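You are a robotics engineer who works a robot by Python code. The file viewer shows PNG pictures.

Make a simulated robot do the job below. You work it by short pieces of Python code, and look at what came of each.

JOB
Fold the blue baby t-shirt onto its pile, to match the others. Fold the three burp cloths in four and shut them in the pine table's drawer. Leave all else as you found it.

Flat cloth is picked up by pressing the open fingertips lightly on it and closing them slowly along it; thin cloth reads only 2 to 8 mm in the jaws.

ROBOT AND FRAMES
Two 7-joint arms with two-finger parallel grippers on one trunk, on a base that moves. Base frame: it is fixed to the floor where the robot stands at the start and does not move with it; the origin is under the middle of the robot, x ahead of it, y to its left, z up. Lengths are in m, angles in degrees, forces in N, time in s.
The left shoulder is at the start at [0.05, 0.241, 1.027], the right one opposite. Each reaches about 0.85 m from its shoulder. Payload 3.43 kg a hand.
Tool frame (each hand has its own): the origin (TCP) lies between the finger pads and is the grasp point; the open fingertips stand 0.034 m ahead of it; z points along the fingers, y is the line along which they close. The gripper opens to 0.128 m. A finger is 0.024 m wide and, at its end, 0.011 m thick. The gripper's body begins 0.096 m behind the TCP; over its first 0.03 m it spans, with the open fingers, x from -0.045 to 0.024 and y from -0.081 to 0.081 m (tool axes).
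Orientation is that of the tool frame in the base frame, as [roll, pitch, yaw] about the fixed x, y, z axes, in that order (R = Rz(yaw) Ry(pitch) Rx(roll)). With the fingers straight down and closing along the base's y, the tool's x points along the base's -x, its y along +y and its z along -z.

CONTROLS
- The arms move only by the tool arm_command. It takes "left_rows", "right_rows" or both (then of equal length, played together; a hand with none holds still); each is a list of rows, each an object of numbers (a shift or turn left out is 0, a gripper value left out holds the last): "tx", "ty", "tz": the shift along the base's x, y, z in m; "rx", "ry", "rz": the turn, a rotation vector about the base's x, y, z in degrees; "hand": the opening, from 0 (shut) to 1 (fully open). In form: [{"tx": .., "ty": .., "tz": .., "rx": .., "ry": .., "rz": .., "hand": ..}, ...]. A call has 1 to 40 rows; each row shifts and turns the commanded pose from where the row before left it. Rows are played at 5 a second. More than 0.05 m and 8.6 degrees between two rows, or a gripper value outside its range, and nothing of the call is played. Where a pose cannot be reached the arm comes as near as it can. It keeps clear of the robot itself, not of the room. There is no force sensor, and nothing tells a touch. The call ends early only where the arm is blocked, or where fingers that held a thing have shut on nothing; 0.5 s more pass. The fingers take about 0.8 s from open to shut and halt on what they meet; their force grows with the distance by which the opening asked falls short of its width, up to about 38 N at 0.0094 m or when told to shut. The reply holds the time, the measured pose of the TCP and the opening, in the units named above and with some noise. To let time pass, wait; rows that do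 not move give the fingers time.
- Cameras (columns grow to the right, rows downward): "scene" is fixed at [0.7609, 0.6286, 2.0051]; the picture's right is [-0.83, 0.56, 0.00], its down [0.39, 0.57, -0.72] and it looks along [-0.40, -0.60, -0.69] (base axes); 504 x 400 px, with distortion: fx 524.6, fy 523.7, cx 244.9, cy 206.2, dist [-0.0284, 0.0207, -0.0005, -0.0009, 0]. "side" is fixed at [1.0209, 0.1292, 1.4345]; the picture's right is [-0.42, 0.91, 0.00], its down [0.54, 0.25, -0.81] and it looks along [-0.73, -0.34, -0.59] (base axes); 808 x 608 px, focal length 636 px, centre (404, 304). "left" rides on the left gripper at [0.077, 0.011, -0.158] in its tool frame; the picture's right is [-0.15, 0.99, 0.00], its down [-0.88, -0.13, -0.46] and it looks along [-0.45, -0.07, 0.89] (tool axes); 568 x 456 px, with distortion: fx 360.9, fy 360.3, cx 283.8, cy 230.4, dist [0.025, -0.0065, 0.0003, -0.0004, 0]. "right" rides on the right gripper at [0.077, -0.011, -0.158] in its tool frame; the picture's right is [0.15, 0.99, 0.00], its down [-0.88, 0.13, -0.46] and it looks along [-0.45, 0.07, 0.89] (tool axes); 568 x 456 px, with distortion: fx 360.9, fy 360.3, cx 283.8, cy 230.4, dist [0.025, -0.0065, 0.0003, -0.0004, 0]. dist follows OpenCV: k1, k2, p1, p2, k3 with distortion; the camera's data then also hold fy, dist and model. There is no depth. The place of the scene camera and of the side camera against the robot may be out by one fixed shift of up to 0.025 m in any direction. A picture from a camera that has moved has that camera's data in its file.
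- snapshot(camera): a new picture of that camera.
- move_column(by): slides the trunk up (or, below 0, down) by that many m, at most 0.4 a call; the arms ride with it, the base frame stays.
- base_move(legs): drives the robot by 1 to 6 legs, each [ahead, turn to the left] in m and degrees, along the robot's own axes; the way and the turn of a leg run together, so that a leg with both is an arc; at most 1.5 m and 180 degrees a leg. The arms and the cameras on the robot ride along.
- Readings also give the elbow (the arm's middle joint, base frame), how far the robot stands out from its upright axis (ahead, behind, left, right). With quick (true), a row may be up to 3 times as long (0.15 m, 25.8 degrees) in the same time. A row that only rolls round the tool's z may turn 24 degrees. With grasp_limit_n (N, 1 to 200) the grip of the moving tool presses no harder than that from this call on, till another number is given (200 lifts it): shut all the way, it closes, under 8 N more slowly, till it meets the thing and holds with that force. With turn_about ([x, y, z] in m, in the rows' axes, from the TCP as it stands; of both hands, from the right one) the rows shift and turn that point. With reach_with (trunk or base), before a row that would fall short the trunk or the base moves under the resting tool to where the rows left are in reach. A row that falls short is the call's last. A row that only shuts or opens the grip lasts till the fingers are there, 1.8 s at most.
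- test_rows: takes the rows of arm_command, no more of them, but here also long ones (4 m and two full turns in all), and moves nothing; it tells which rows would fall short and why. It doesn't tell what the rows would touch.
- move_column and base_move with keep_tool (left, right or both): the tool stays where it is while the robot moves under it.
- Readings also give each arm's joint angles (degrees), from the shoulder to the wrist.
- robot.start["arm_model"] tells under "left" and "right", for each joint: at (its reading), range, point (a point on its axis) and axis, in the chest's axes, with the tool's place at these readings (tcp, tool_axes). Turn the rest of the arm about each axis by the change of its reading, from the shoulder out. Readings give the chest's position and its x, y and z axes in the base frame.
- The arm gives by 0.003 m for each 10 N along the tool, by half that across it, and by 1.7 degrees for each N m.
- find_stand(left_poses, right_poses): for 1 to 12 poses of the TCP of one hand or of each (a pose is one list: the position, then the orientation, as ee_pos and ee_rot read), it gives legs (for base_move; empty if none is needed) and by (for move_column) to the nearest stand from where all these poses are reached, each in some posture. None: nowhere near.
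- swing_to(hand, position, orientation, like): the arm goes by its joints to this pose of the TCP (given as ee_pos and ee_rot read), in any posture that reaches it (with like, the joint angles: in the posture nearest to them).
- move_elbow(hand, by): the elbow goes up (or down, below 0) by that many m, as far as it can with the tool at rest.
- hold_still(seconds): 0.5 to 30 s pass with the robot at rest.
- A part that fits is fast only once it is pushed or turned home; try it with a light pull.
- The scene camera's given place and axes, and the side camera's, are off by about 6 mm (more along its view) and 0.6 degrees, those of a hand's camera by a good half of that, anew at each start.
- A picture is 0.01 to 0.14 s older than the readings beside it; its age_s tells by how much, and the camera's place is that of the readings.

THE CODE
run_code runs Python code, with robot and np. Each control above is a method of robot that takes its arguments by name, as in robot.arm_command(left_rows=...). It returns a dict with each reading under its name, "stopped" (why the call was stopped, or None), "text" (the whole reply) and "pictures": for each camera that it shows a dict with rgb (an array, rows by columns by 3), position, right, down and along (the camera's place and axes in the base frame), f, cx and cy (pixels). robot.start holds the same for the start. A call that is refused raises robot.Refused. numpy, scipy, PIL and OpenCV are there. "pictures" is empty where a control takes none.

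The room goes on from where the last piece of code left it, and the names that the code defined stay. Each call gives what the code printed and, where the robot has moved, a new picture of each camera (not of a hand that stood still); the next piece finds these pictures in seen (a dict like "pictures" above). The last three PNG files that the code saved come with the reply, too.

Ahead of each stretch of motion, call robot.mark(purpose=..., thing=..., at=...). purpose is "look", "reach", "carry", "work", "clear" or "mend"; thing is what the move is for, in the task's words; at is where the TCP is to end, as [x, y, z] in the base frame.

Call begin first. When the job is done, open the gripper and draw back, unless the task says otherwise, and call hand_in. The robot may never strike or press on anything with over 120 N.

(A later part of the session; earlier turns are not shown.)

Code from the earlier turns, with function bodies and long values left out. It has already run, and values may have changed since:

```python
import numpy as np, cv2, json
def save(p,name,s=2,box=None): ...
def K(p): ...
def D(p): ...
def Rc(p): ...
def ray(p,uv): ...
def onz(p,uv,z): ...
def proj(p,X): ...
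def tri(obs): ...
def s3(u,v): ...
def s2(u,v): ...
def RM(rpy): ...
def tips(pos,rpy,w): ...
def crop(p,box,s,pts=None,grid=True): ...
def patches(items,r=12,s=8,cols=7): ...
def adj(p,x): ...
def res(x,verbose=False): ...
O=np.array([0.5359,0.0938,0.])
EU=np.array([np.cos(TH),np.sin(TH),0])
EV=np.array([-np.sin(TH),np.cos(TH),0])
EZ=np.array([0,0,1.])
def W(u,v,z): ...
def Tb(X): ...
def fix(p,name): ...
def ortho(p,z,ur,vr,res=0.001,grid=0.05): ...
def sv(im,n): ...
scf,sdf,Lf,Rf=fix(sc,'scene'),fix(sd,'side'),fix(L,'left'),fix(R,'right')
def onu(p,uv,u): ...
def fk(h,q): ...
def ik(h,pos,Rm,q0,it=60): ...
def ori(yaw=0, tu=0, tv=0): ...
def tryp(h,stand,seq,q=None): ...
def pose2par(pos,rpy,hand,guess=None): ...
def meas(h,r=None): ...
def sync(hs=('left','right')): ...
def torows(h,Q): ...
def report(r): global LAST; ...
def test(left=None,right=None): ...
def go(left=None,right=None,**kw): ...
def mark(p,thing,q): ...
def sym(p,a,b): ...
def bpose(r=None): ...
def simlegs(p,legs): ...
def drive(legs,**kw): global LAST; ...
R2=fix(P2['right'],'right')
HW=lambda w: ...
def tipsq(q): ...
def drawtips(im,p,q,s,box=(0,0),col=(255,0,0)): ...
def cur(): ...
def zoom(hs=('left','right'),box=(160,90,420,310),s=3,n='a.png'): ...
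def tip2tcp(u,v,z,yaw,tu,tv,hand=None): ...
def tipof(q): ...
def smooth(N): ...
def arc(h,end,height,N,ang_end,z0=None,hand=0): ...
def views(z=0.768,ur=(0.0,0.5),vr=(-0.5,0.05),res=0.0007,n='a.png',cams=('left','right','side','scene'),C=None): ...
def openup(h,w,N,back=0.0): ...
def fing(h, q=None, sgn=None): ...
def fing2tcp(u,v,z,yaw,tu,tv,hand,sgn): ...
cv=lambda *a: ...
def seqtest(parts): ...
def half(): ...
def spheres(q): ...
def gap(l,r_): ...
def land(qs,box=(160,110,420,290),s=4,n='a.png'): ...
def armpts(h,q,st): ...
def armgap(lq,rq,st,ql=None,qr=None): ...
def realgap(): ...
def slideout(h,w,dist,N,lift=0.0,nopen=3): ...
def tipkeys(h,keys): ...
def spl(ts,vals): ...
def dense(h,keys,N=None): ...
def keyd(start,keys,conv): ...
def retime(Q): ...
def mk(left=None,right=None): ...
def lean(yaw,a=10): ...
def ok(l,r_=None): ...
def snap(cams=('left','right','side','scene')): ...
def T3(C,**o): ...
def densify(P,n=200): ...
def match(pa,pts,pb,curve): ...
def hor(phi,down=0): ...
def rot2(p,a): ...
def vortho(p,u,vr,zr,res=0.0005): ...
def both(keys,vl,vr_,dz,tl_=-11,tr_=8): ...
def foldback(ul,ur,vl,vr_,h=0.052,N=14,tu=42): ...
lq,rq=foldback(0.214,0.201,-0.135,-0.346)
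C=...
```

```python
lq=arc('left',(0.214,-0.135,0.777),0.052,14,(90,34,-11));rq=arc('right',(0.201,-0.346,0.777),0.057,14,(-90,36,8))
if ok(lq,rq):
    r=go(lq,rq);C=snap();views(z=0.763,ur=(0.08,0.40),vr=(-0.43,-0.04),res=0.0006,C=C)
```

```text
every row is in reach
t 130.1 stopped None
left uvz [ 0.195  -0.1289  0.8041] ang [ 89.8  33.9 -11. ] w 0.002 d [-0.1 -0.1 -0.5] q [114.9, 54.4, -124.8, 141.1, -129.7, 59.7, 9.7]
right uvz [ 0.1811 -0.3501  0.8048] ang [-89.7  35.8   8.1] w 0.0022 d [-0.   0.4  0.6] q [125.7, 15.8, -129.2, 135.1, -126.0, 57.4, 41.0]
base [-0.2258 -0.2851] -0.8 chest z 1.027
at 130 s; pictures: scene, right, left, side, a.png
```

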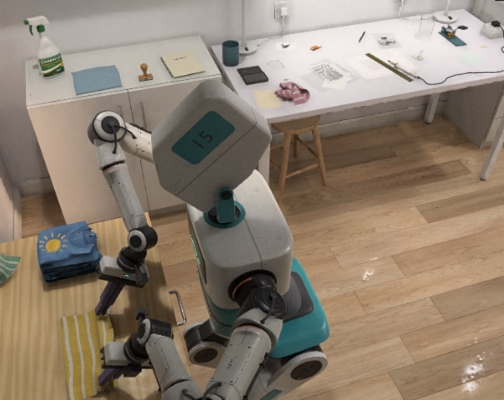

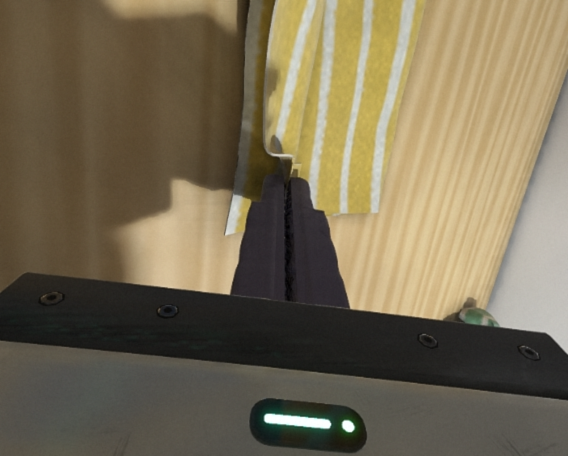

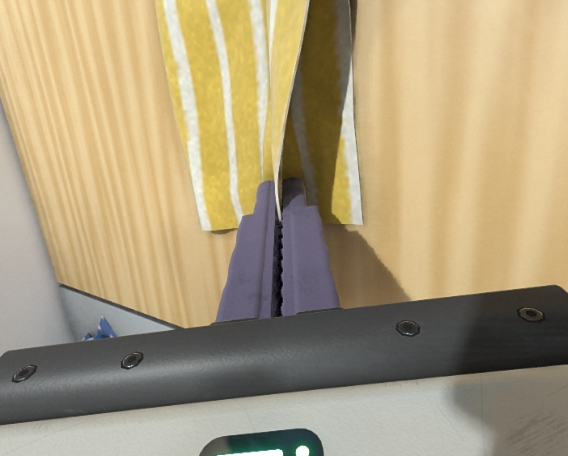

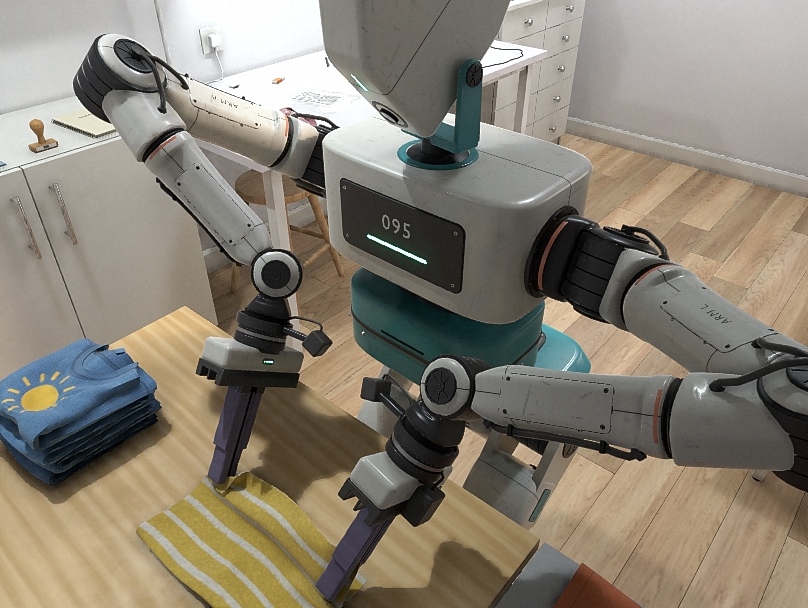

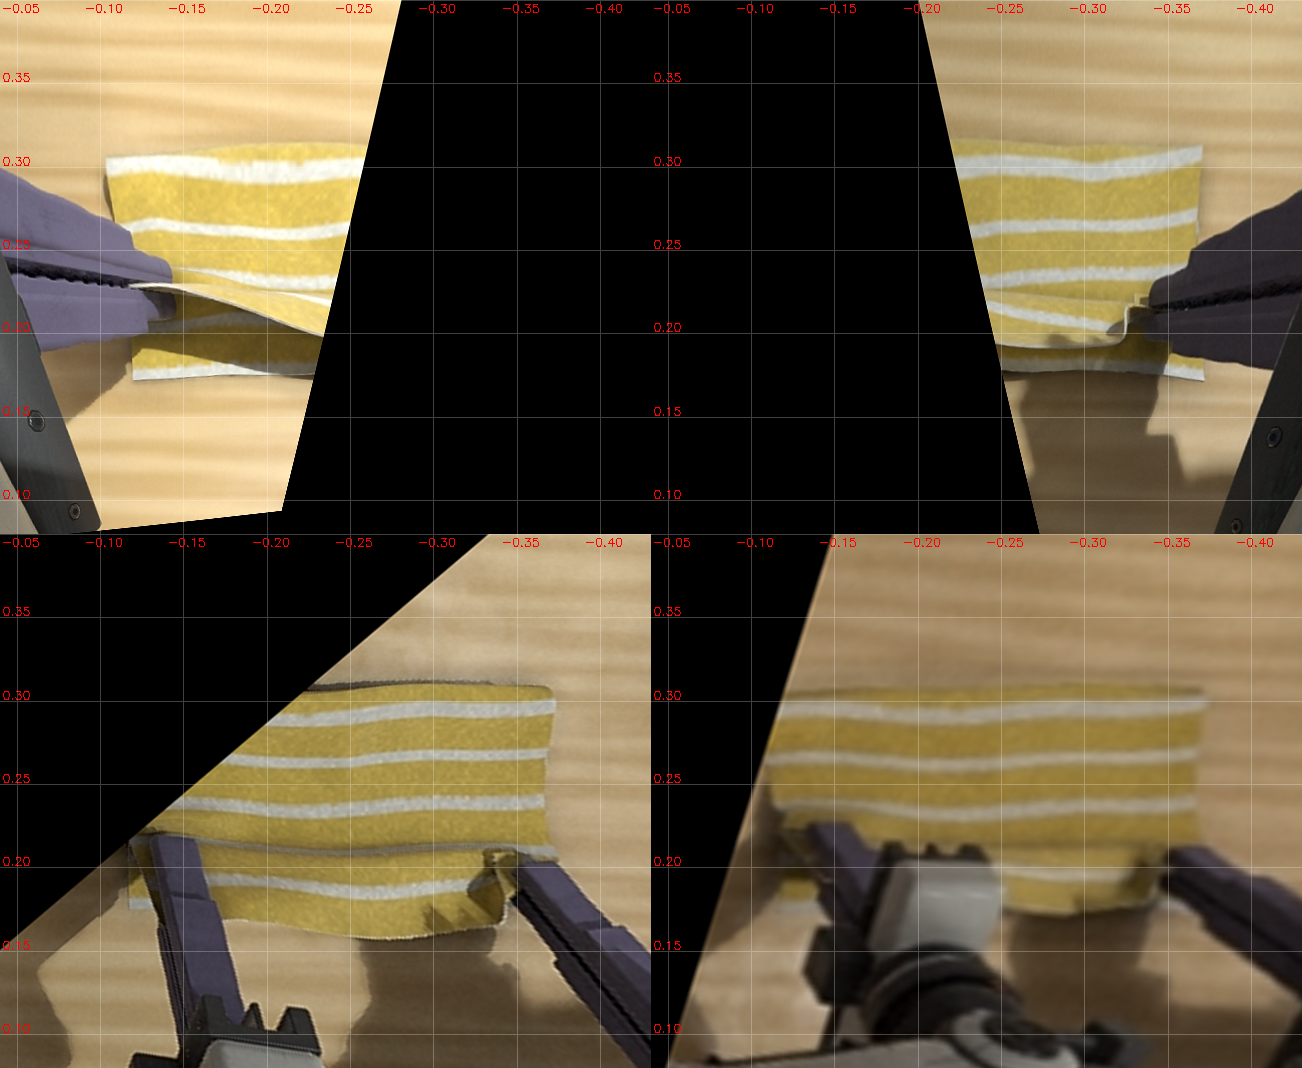

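```python
def release(wo=0.026,dl=0.06,dr=0.06):
    out=[];cv=lambda *a:fing2tcp(*a,1);w=HW(wo)
    for h,d,yaw,tv in(('left',dl,90,-11),('right',dr,-90,8)):
        o=openup(h,wo,3);s=np.r_[fing(h,o[-1],1),o[-1][3:]]
        q=keyd(s,[(1,*s),(5,s[0]-0.018,s[1],0.785,yaw,18,tv,w),(9,s[0]-d,s[1],0.781,yaw,6,tv,w),(12,s[0]-d-0.02,s[1],0.82,yaw,0,tv,w)],cv)
        out.append(np.vstack([o,q]))
    return out
lq,rq=release()
mark('clear','yellow burp cloth',lq[-1])
if ok(lq,rq):
    r=go(lq,rq);C=snap();views(z=0.765,ur=(0.08,0.40),vr=(-0.43,-0.04),res=0.0006,C=C)
```

```text
every row is in reach
t 133.7 stopped None
left uvz [ 0.1413 -0.1273  0.8534] ang [ 89.8  -0.  -11. ] w 0.026 d [ 0.  -0.2  0. ] q [123.0, 52.3, -116.0, 124.3, -68.5, 70.0, -24.6]
right uvz [ 0.1279 -0.3517  0.8541] ang [-90.    0.1   8.1] w 0.0264 d [0.  0.1 0.4] q [127.9, 26.1, -118.4, 118.9, -61.4, 59.3, -13.0]
base [-0.2258 -0.2851] -0.8 chest z 1.0275
at 134 s; pictures: scene, right, left, side, a.png
```

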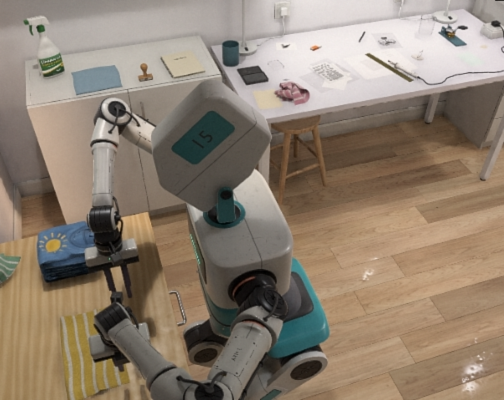

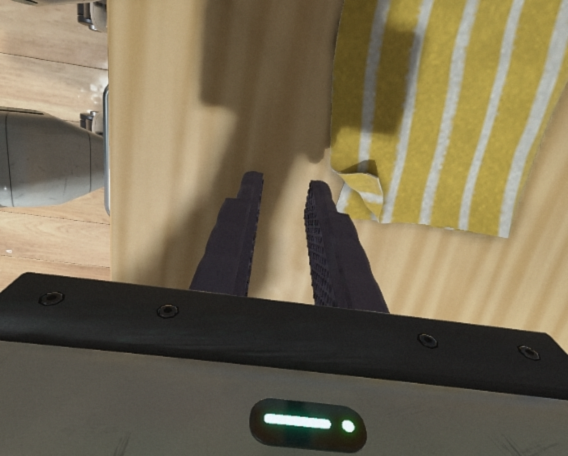

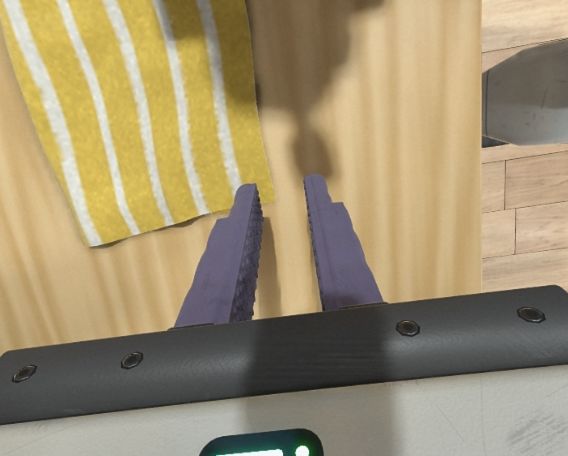

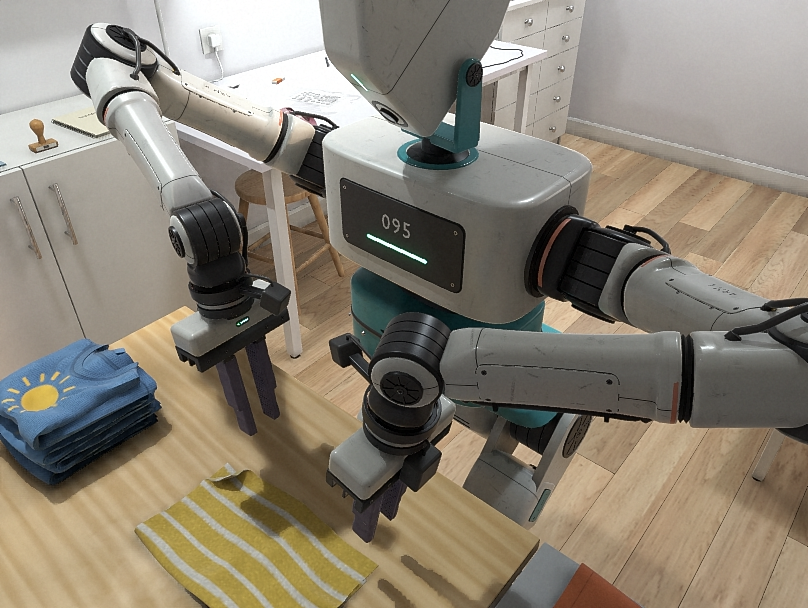

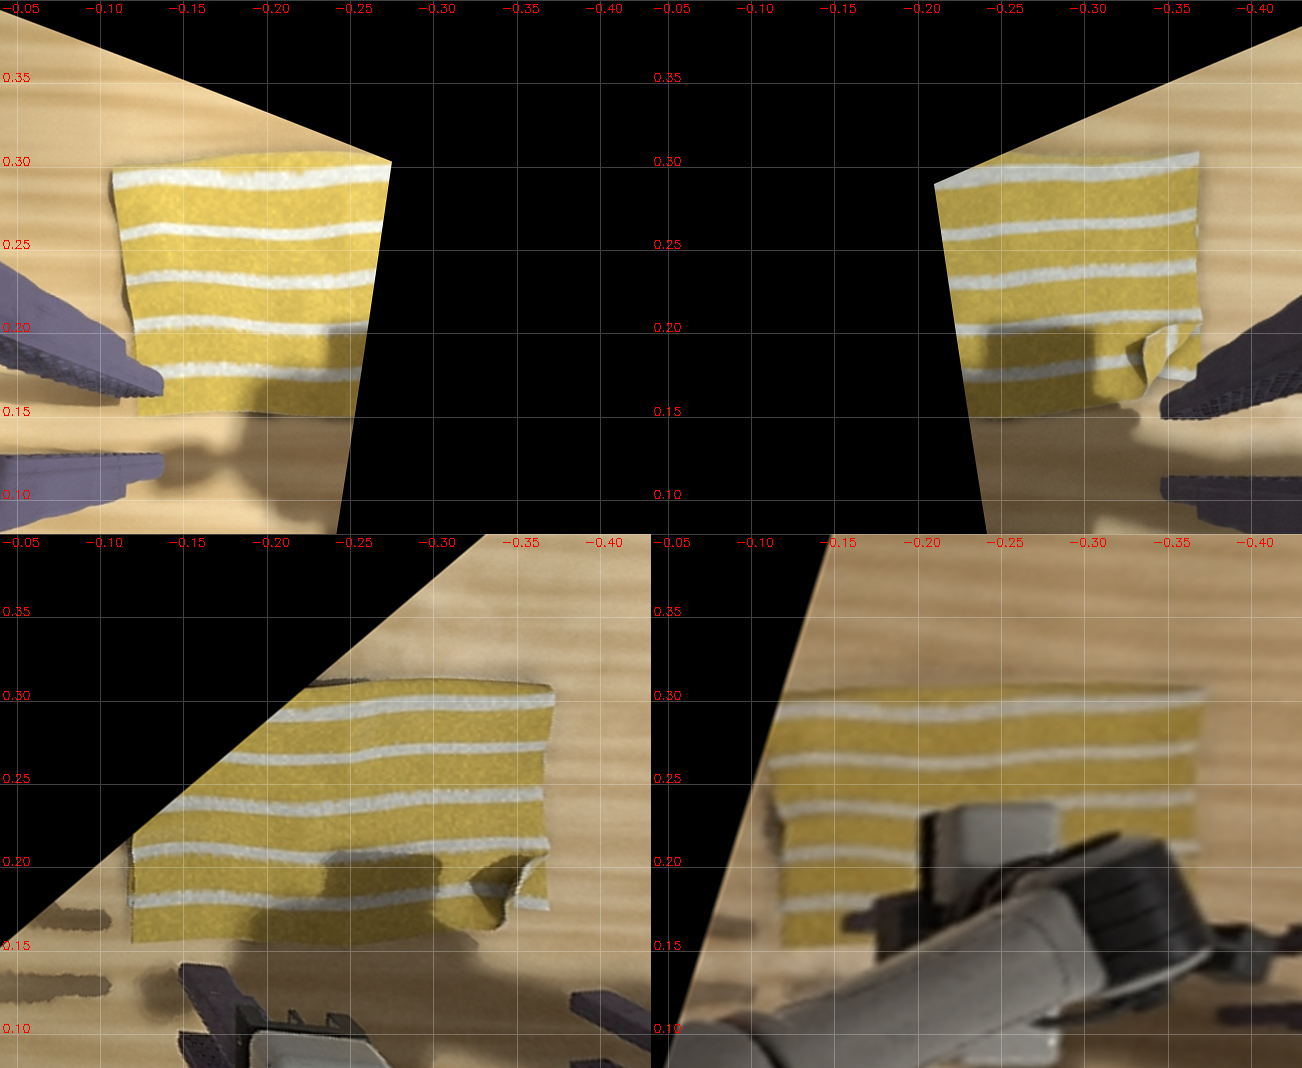

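```python
sv(np.hstack([crop(C['right'],(310,140,420,240),7),crop(C['side'],(200,450,270,520),10)]),'a.png')
```

```text
at 134 s; pictures: a.png
```

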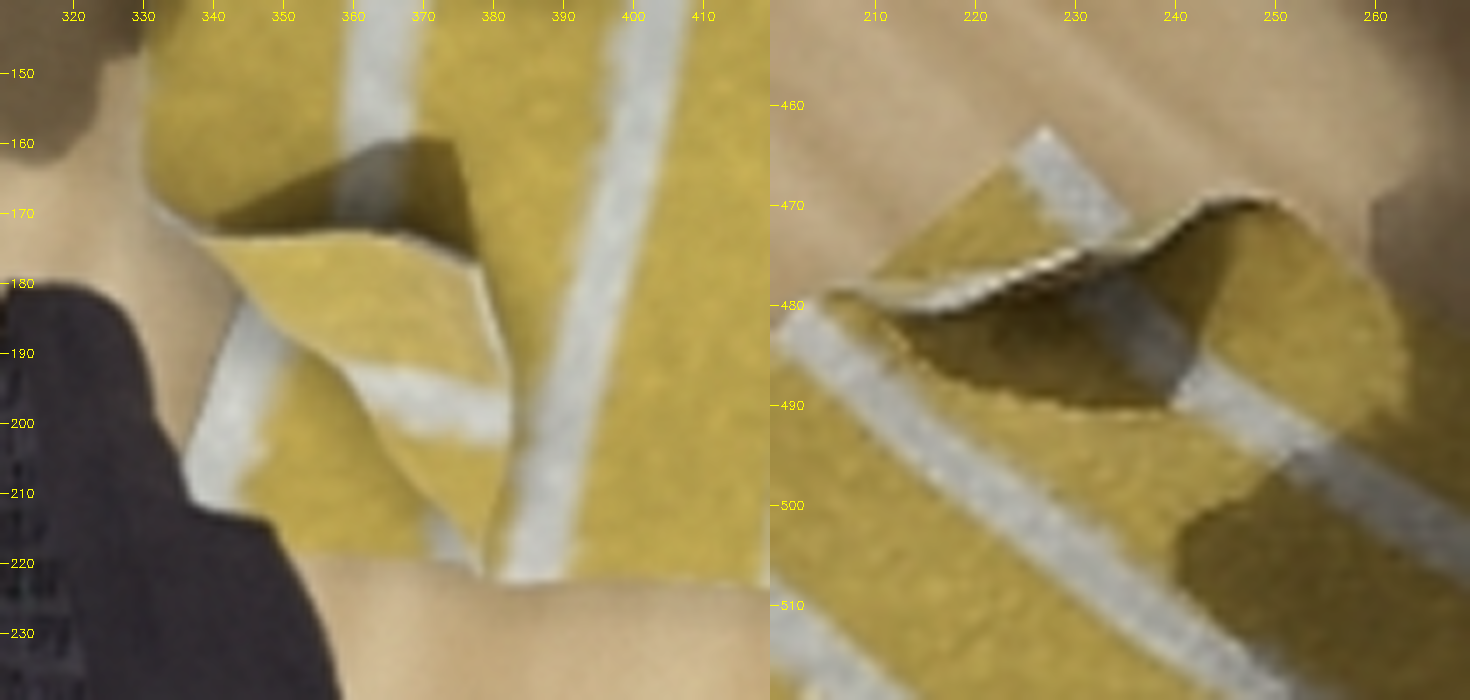

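```python
print(T3(C,right=(378,177),side=(232,475)))
rq=tipkeys('right',[(5,0.205,-0.312,0.81,-45,0,5,0.03),(8,0.212,-0.314,0.773,-40,0,3,0),(11,0.193,-0.338,0.776,-40,0,0,0),(14,0.179,-0.357,0.769,-40,0,0,0),(16,0.179,-0.357,0.760,-40,0,0,0),(18,0.179,-0.357,0.760,-40,0,0,0),(22,0.185,-0.365,0.82,-40,0,0,0.1)])
print(gap(None,rq).min())
mark('mend','yellow burp cloth',rq[16])
if gap(None,rq).min()>0.012 and ok(None,rq):
    r=go(None,rq);C=snap();sv(np.hstack([crop(C['right'],(180,60,460,300),3),crop(C['side'],(190,440,280,530),8)]),'a.png')
```

```text
(array([ 0.1913, -0.3331,  0.7842]), [0.0008, 0.0008])
0.043
every row is in reach
t 139.4 stopped None
left uvz [ 0.1416 -0.1274  0.8535] ang [ 89.8  -0.1 -11. ] w 0.026 d [ 0.2 -0.2  0.1] q [123.0, 52.2, -116.0, 124.2, -68.4, 70.1, -24.7]
right uvz [ 0.1849 -0.3643  0.8536] ang [-39.9   0.1   0.1] w 0.013 d [-0.1  0.7 -0.4] q [120.2, 22.1, -113.9, 104.6, -64.8, 73.1, -68.1]
base [-0.2258 -0.2851] -0.8 chest z 1.0272
at 139 s; pictures: scene, right, side, a.png
```

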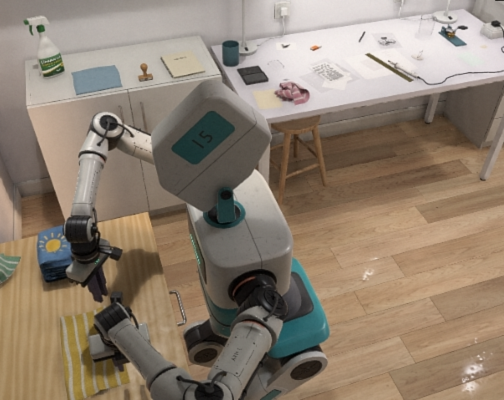

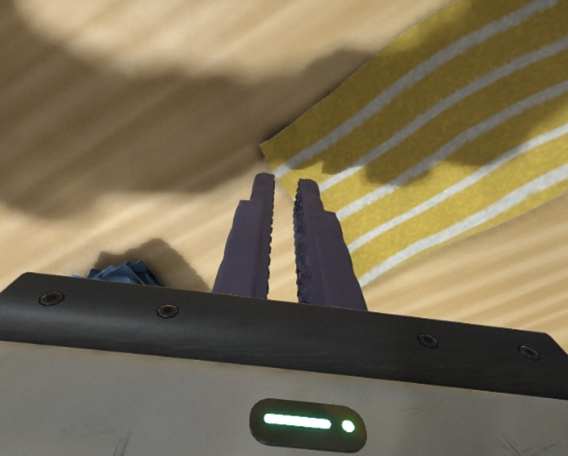

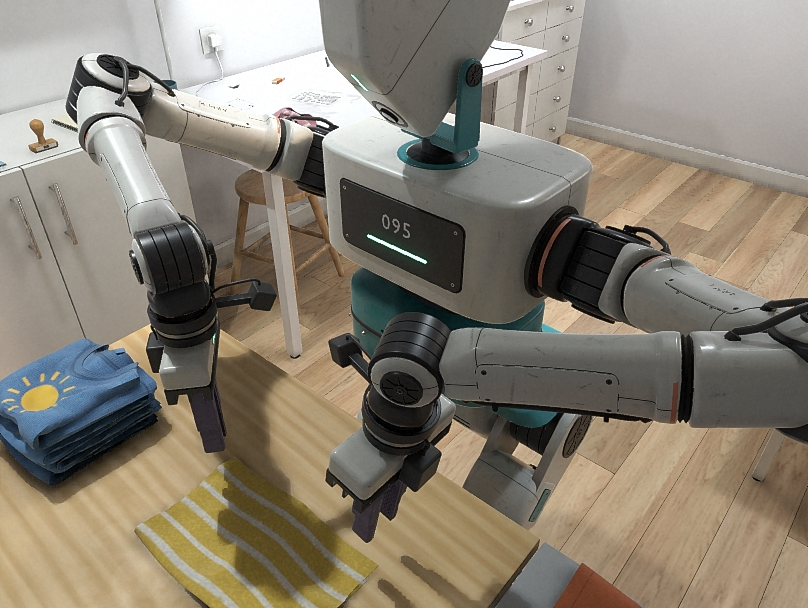

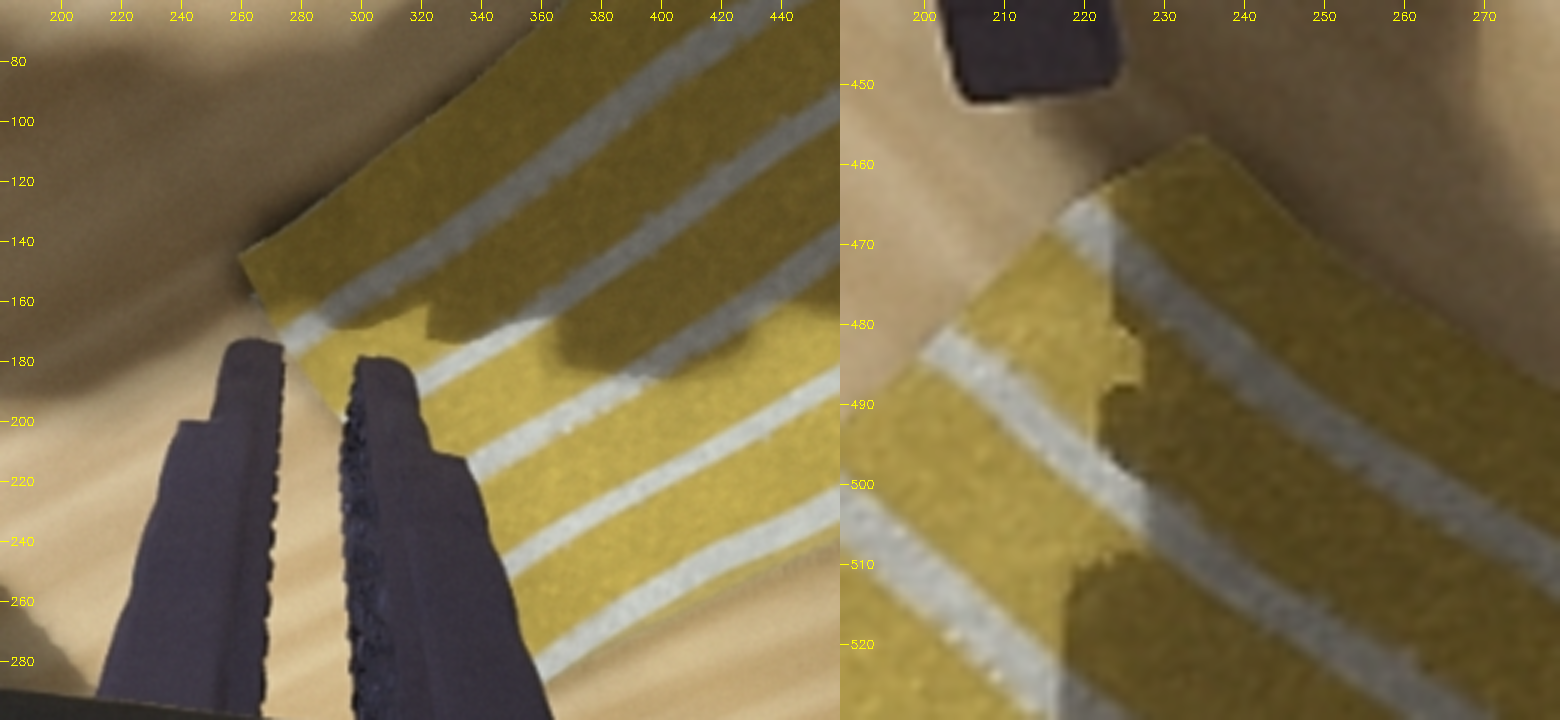

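```python
G=Tb(tri([(R2,(270,174.5)),(scf,s3(62,770))])[0]);print(G,Tb(onz(R2,(270,174.5),0.761)))
yg=-60;gu,gv=lean(yg,22);w30=HW(0.03)
rq=tipkeys('right',[(4,0.23,-0.40,0.885,-45,3,-4,w30),(10,0.40,-0.56,0.895,-57,9,-15,w30),(14,0.435,-0.625,0.80,yg,gu,gv,w30)])
mark('reach','green burp cloth',(0.43,-0.62,0.79))
if ok(None,rq):
    r=go(None,rq);C=snap()
    sv(np.hstack([ortho(C['right'],0.762,(0.35,0.65),(-0.74,-0.48),0.0004),crop(C['right'],(160,60,460,300),3.125)]),'a.png')
```

```text
[ 0.4126 -0.6383  0.7646] [ 0.4172 -0.6401  0.761 ]
every row is in reach
t 142.7 stopped None
left uvz [ 0.1415 -0.1274  0.8535] ang [ 89.8  -0.1 -11. ] w 0.026 d [ 0.1 -0.2  0.1] q [123.0, 52.2, -116.0, 124.2, -68.4, 70.1, -24.7]
right uvz [ 0.4279 -0.6138  0.8316] ang [-59.9  11.1 -19.1] w 0.0308 d [-0.8  0.2  0.1] q [106.7, 22.1, -124.0, 53.5, -83.3, 76.6, -92.3]
base [-0.2258 -0.2851] -0.8 chest z 1.0271
Traceback (most recent call last):
  File "code83", line 8, in <module>
    sv(np.hstack([ortho(C['right'],0.762,(0.35,0.65),(-0.74,-0.48),0.0004),crop(C['right'],(160,60,460,300),3.125)]),'a.png')
       ~~~~~~~~~^^^^^^^^^^^^^^^^^^^^^^^^^^^^^^^^^^^^^^^^^^^^^^^^^^^^^^^^^^^^^^^^^^^^^^^^^^^^^^^^^^^^^^^^^^^^^^^^^^^^
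ValueError: all the input array dimensions except for the concatenation axis must match exactly, but along dimension 0, the array at index 0 has size 751 and the array at index 1 has size 750
at 143 s; pictures: scene, right, side
```

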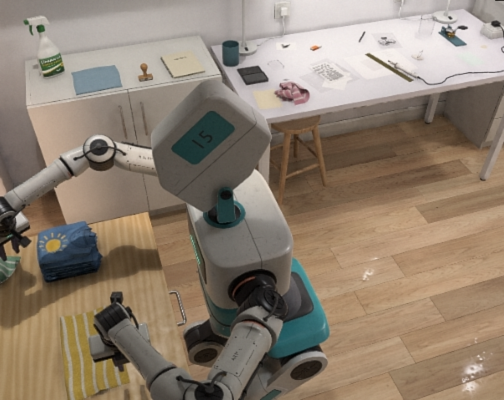

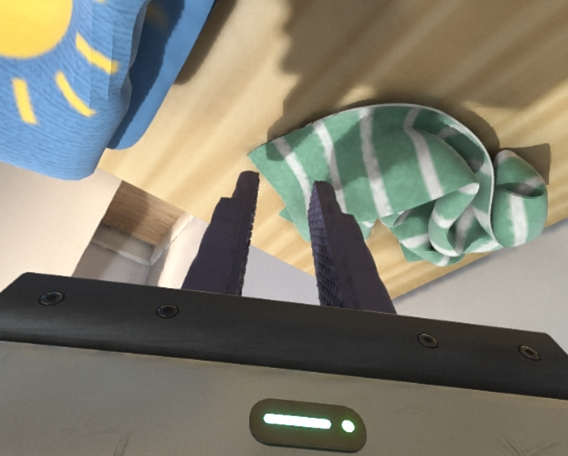

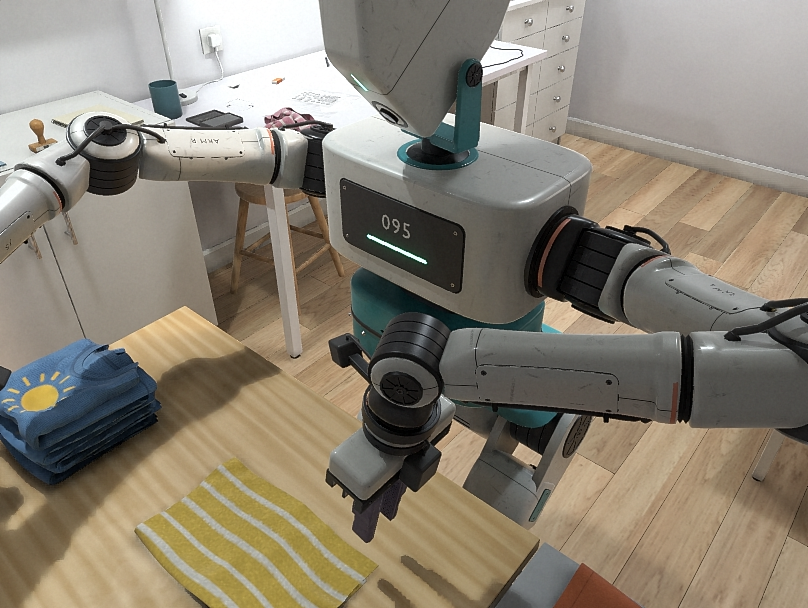

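```python
import inspect
C=snap()
print(gu,gv)
q=tip2tcp(0.438,-0.633,0.7635,-60,gu,gv,HW(0.03))
s=4;box=(160,100,420,290)
sv(drawtips(crop(C['right'],box,s),C['right'],q,s,box),'a.png')
sv(C['side']['rgb'],'b.png')
sv(cv2.resize(C['right']['rgb'],None,fx=1.6,fy=1.6,interpolation=cv2.INTER_CUBIC),'c.png')
```

```text
11.000000000000002 -19.05255888325765
at 143 s; pictures: a.png, b.png, c.png
```

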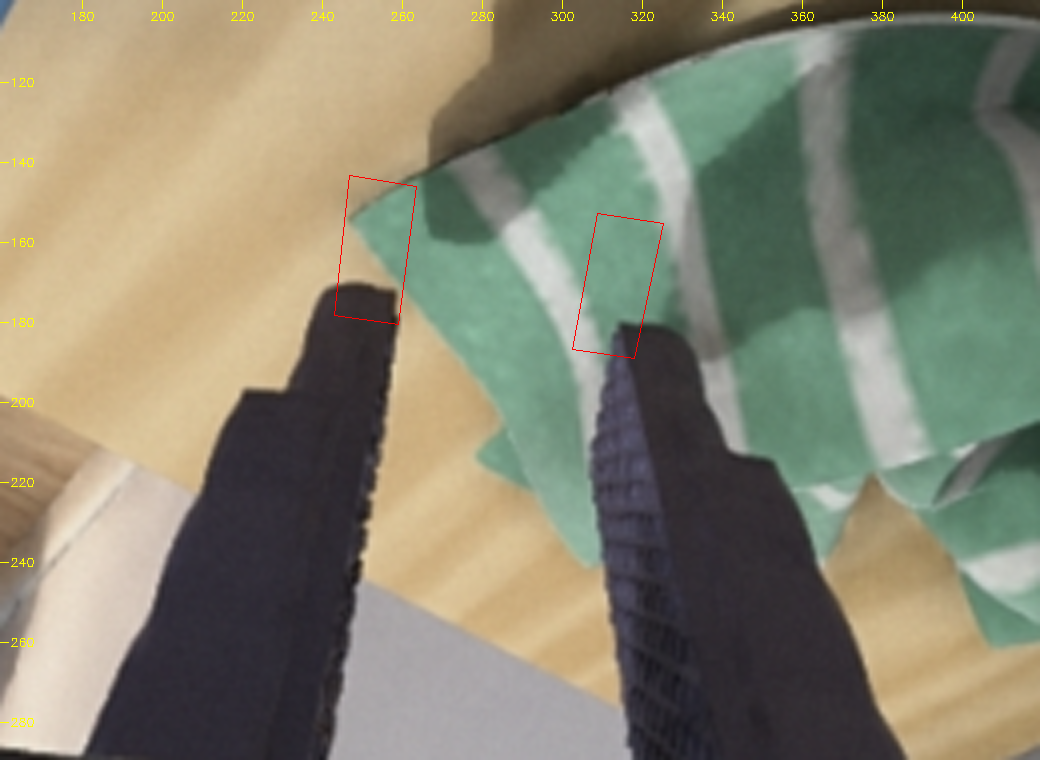

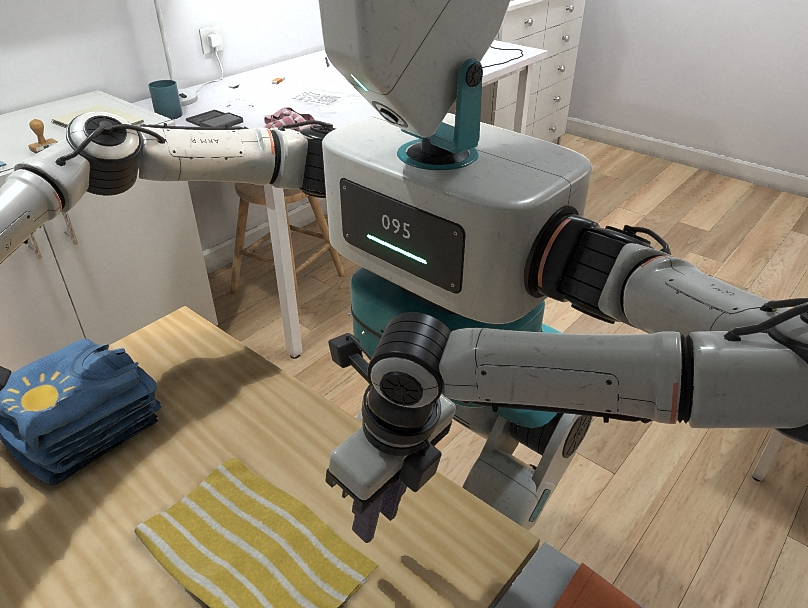

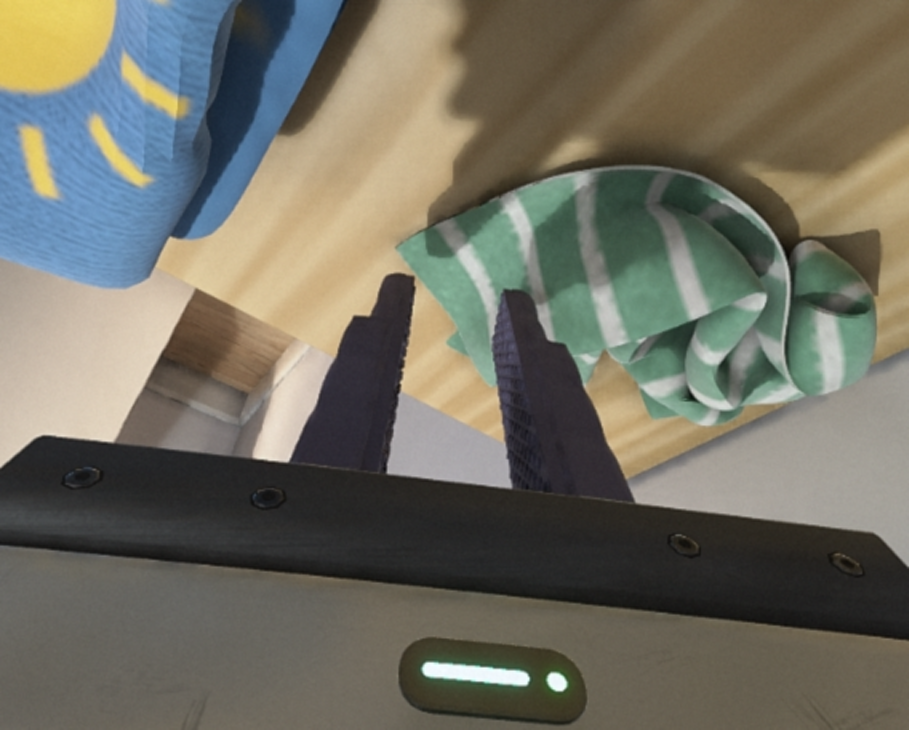

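```python
gt=(0.4435,-0.6390)
q=tip2tcp(*gt,0.7635,-60,gu,gv,HW(0.028))
sv(drawtips(crop(C['right'],box,s),C['right'],q,s,box),'a.png')
r_=tipkeys('right',[(3,gt[0],gt[1]+0.001,0.775,-60,gu,gv,HW(0.028)),(5,*gt,0.7632,-60,gu,gv,HW(0.028))])
cl=np.array([np.r_[r_[-1][:6],HW(0.028)*(1-k/7)] for k in range(1,8)])
mark('reach','green burp cloth',r_[-1])
go(None,np.vstack([r_,cl]))
C=snap();sv(crop(C['right'],box,s),'b.png')
```

```text
t 152.2 stopped None
left uvz [ 0.1413 -0.1272  0.8537] ang [ 89.8  -0.  -11. ] w 0.026 d [-0.  -0.1  0.3] q [123.0, 52.2, -116.0, 124.2, -68.4, 70.1, -24.7]
right uvz [ 0.4372 -0.6272  0.7978] ang [-59.8  11.5 -18.9] w 0.0022 d [0.1 0.7 3.1] q [102.2, 21.9, -124.0, 49.6, -84.3, 73.0, -94.1]
base [-0.2258 -0.2851] -0.8 chest z 1.0271
at 152 s; pictures: scene, right, side, a.png, b.png
```

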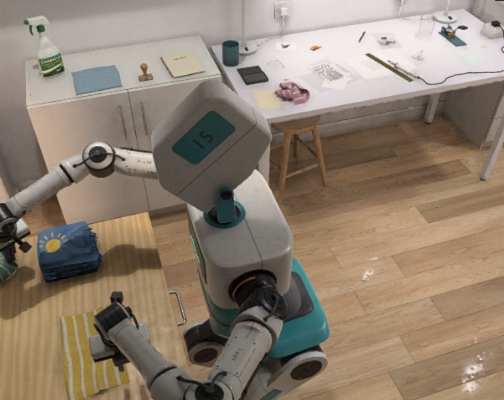

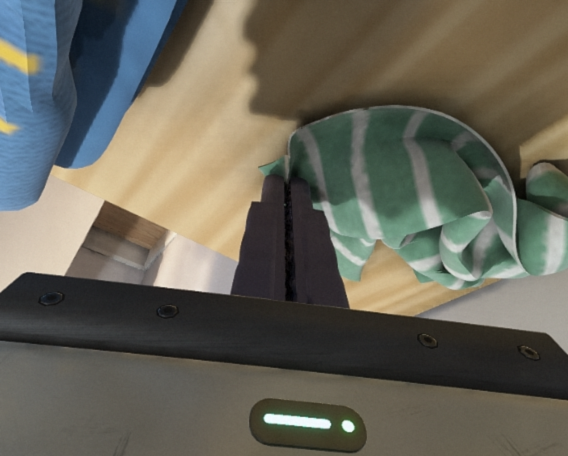

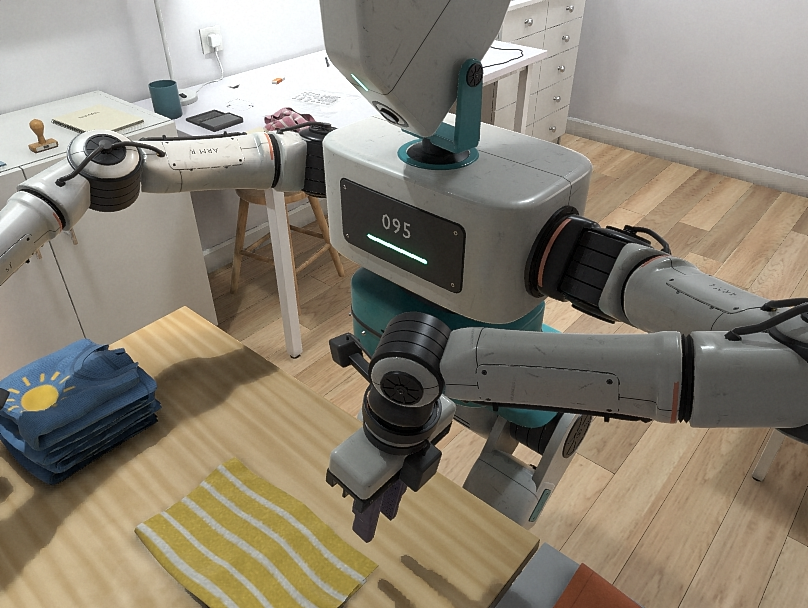

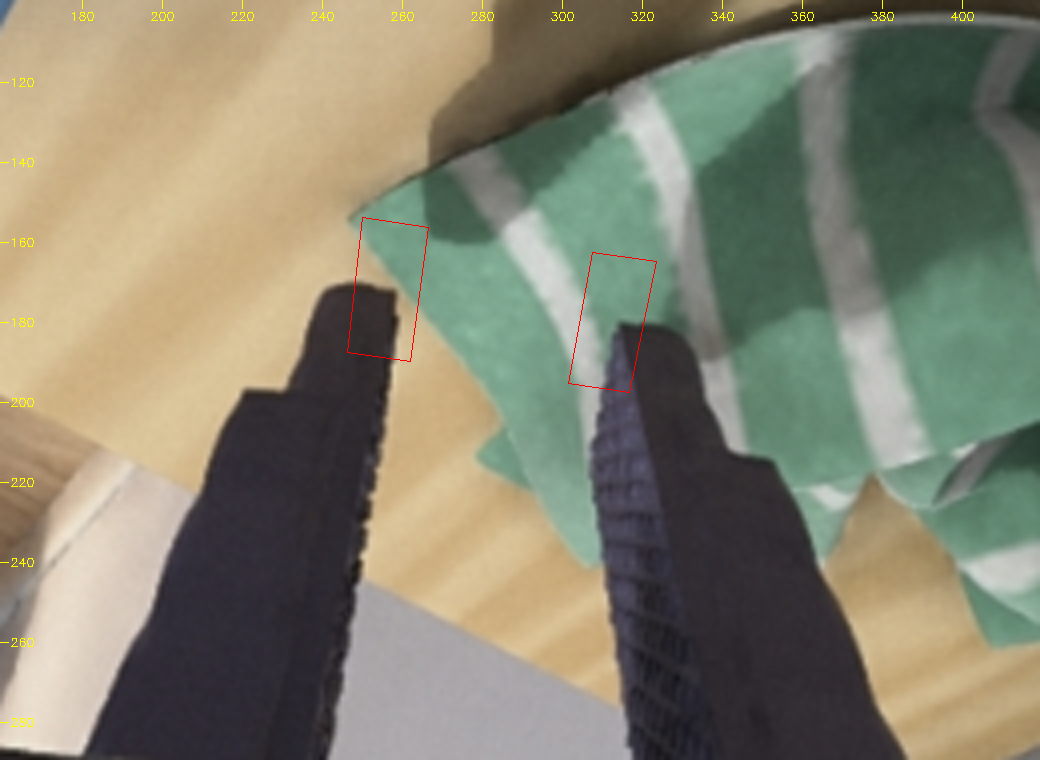

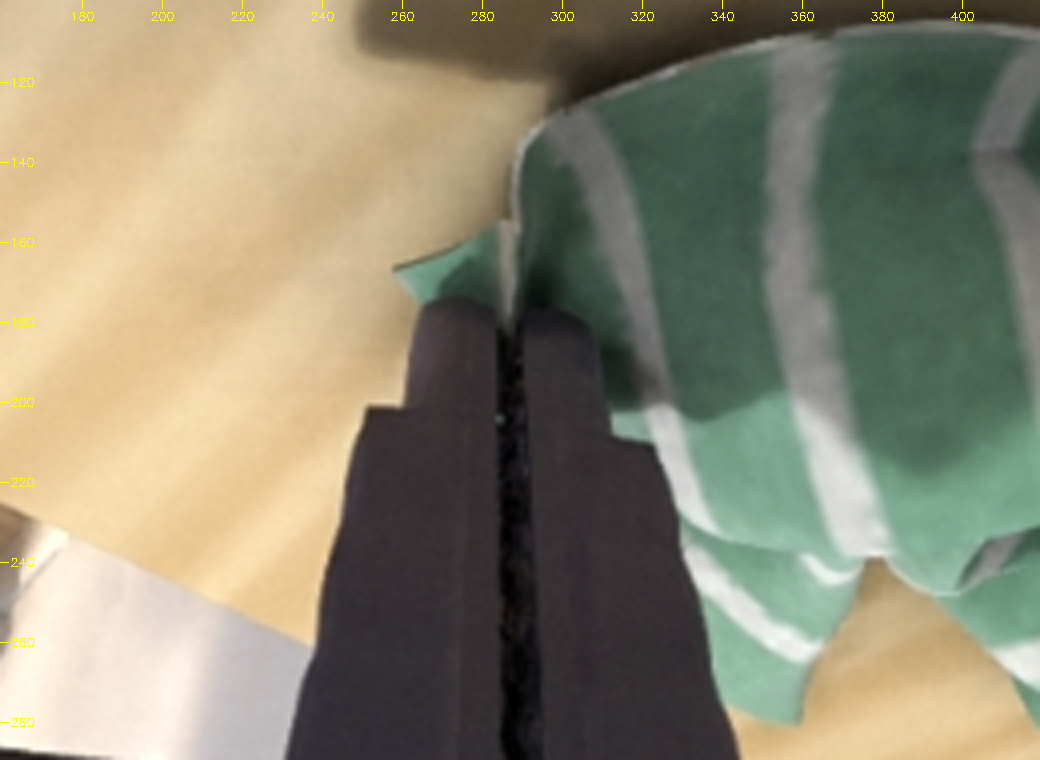

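```python
r_=tipkeys('right',[(4,0.446,-0.635,0.85,-60,18,-15,0),(9,0.447,-0.625,1.02,-65,33,-8,0),(13,0.432,-0.612,1.16,-72,44,-2,0),(18,0.395,-0.60,1.265,-80,48,0,0)])
if ok(None,r_):
    mark('carry','green burp cloth',r_[-1]);go(None,r_)
```

```text
every row is in reach
t 156.3 stopped None
left uvz [ 0.1416 -0.1275  0.8535] ang [ 89.8  -0.1 -11. ] w 0.026 d [ 0.3 -0.3  0.1] q [123.1, 52.2, -115.9, 124.2, -68.3, 70.2, -24.7]
right uvz [ 0.3692 -0.5993  1.2884] ang [-80.1  47.9   0.1] w 0.002 d [-0.6  0.7  0.6] q [145.0, 31.2, -105.4, 51.9, -77.3, 84.4, -81.1]
base [-0.2258 -0.2851] -0.8 chest z 1.0264
at 156 s; pictures: scene, right, side
```

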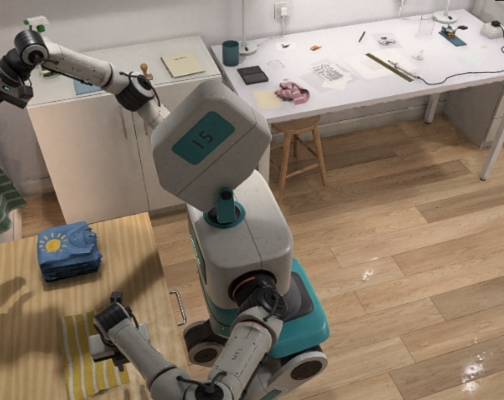

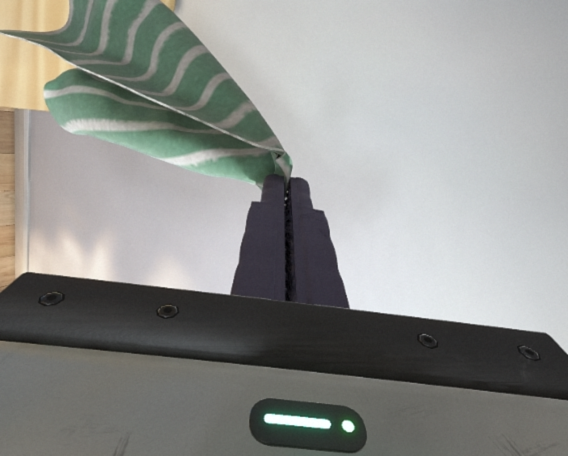

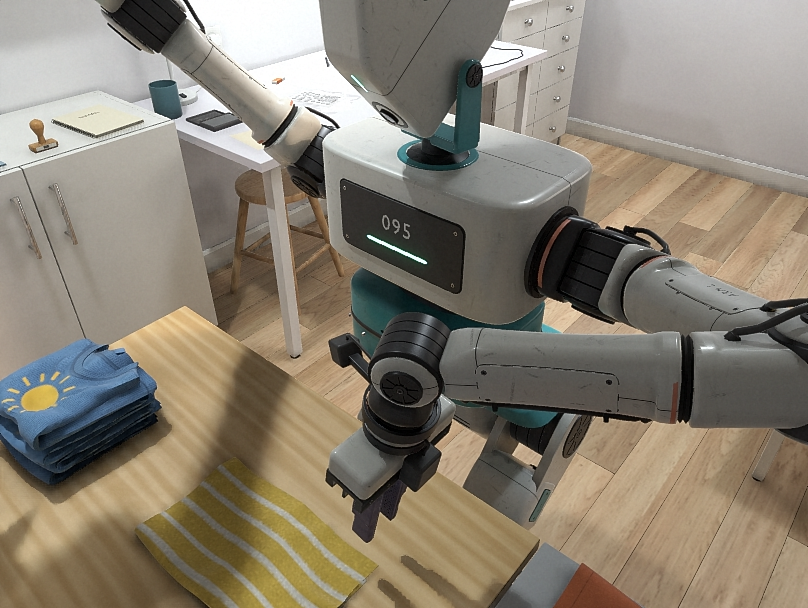

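```python
def emu(h,keys,du,dv=0):
    k=[(a[0],a[1]+du,a[2]+dv,*a[3:]) for a in keys]
    q=tipkeys(h,k)
    return test(q,None) if h=='left' else test(None,q)
for su in (-0.44,-0.47,-0.50):
    du=-0.2258-su
    print('stand',su)
    for tuE,tvE in((10,0),(10,-20),(5,-30)):
        emu('left',[(8,-0.03,-0.32,0.75,90,25,tvE,0.2),(11,-0.018,-0.32,0.673,90,25,tvE,0.2),(20,-0.21,-0.32,0.673,90,tuE,tvE,0.2)],du)
    for yw in(0,180):
      for ln in (15,25):
        emu('left',[(15,0.235,-0.245,0.80,yw,ln,0,0.4),(18,0.235,-0.245,0.763,yw,ln,0,0.4)],du)
```

```text
stand -0.44
left hand would fall short: row 20 (row 20: the arm would meet the robot's body; short by 0.004 m and 0.0 degrees; the last pose is in reach with the trunk moved by -0.1 m; with reach_with the robot looks for a place from which the rows are in reach)
left hand would fall short: row 20 (row 20: the arm would meet the robot's body; short by 0.004 m and 0.0 degrees; the last pose is in reach with the trunk moved by 0.1 m; with reach_with the robot looks for a place from which the rows are in reach)
every row is in reach
every row is in reach
every row is in reach
every row is in reach
every row is in reach
stand -0.47
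every row is in reach
every row is in reach
every row is in reach
left hand would fall short: row 16 (row 16: the arm is stretched; short by 0.006 m and 1.0 degrees; no clear posture reaches the last pose from here; it does with the base 0.1 m ahead and 0.0 to the left; it does with the tool turned by [-4.0, -14.0, 0.0] degrees about the base axes; with reach_with the robot looks for a place from which the rows are in reach)
every row is in reach
left hand would fall short: row 15 (row 15: the arm is stretched; short by 0.005 m and 1.0 degrees; no clear posture reaches the last pose from here; it does with the base 0.1 m ahead and 0.0 to the left; it does with the tool turned by [-4.0, -14.0, 0.0] degrees about the base axes; with reach_with the robot looks for a place from which the rows are in reach)
every row is in reach
stand -0.5
every row is in reach
every row is in reach
every row is in reach
left hand would fall short: row 13, 14, 15 (row 13: the arm is stretched; short by 0.01 m and 2.0 degrees; no clear posture reaches the last pose from here; it does with the base 0.1 m ahead and 0.0 to the left; it does with the tool turned by [-8.0, -29.0, 0.0] degrees about the base axes; with reach_with the robot looks for a place from which the rows are in reach)
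every row is in reach
left hand would fall short: row 12, 13, 14, 15 (row 12: the arm is stretched; short by 0.005 m and 1.0 degrees; no clear posture reaches the last pose from here; it does with the base 0.1 m ahead and 0.0 to the left; it does with the tool turned by [-8.0, -29.0, 0.0] degrees about the base axes; with reach_with the robot looks for a place from which the rows are in reach)
every row is in reach
at 160 s; pictures: scene, side
```

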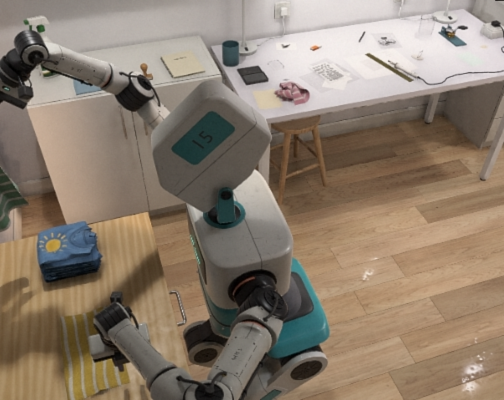

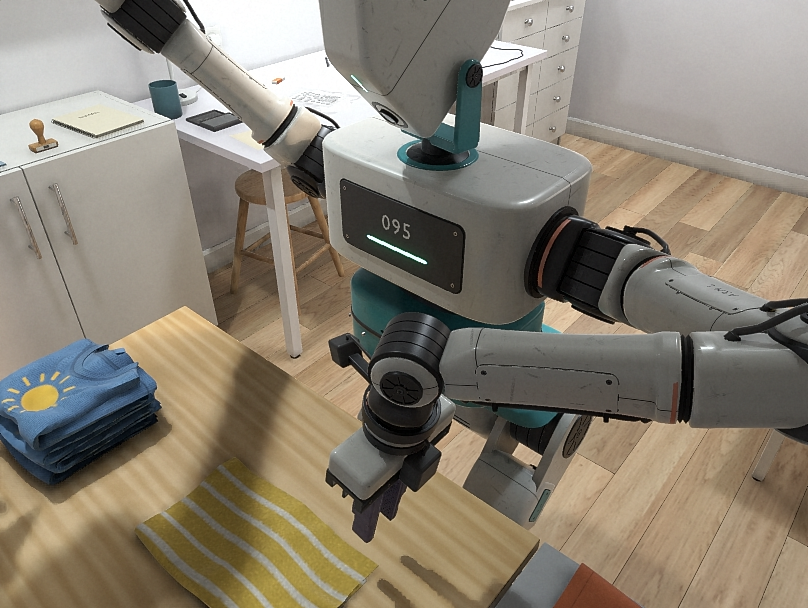

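```python
robot.mark(purpose='reach',thing="pine table's drawer",at=[float(a) for a in W(0.141-0.243,-0.124,0.854)])
drive([[-0.243,0]])
```

```text
t 161.8 stopped None
left uvz [-0.1051 -0.124   0.8542] ang [ 89.7   0.1 -11. ] w 0.026 d [0. 0. 0.] q [123.1, 52.3, -115.9, 124.3, -68.4, 70.1, -24.6]
right uvz [ 0.1215 -0.596   1.2895] ang [-80.   48.1   0.1] w 0.002 d [0. 0. 0.] q [145.0, 31.3, -105.4, 52.1, -77.4, 84.3, -81.1]
base [-0.471  -0.2879] -0.6 chest z 1.0264
at 162 s; pictures: scene, right, left, side
```

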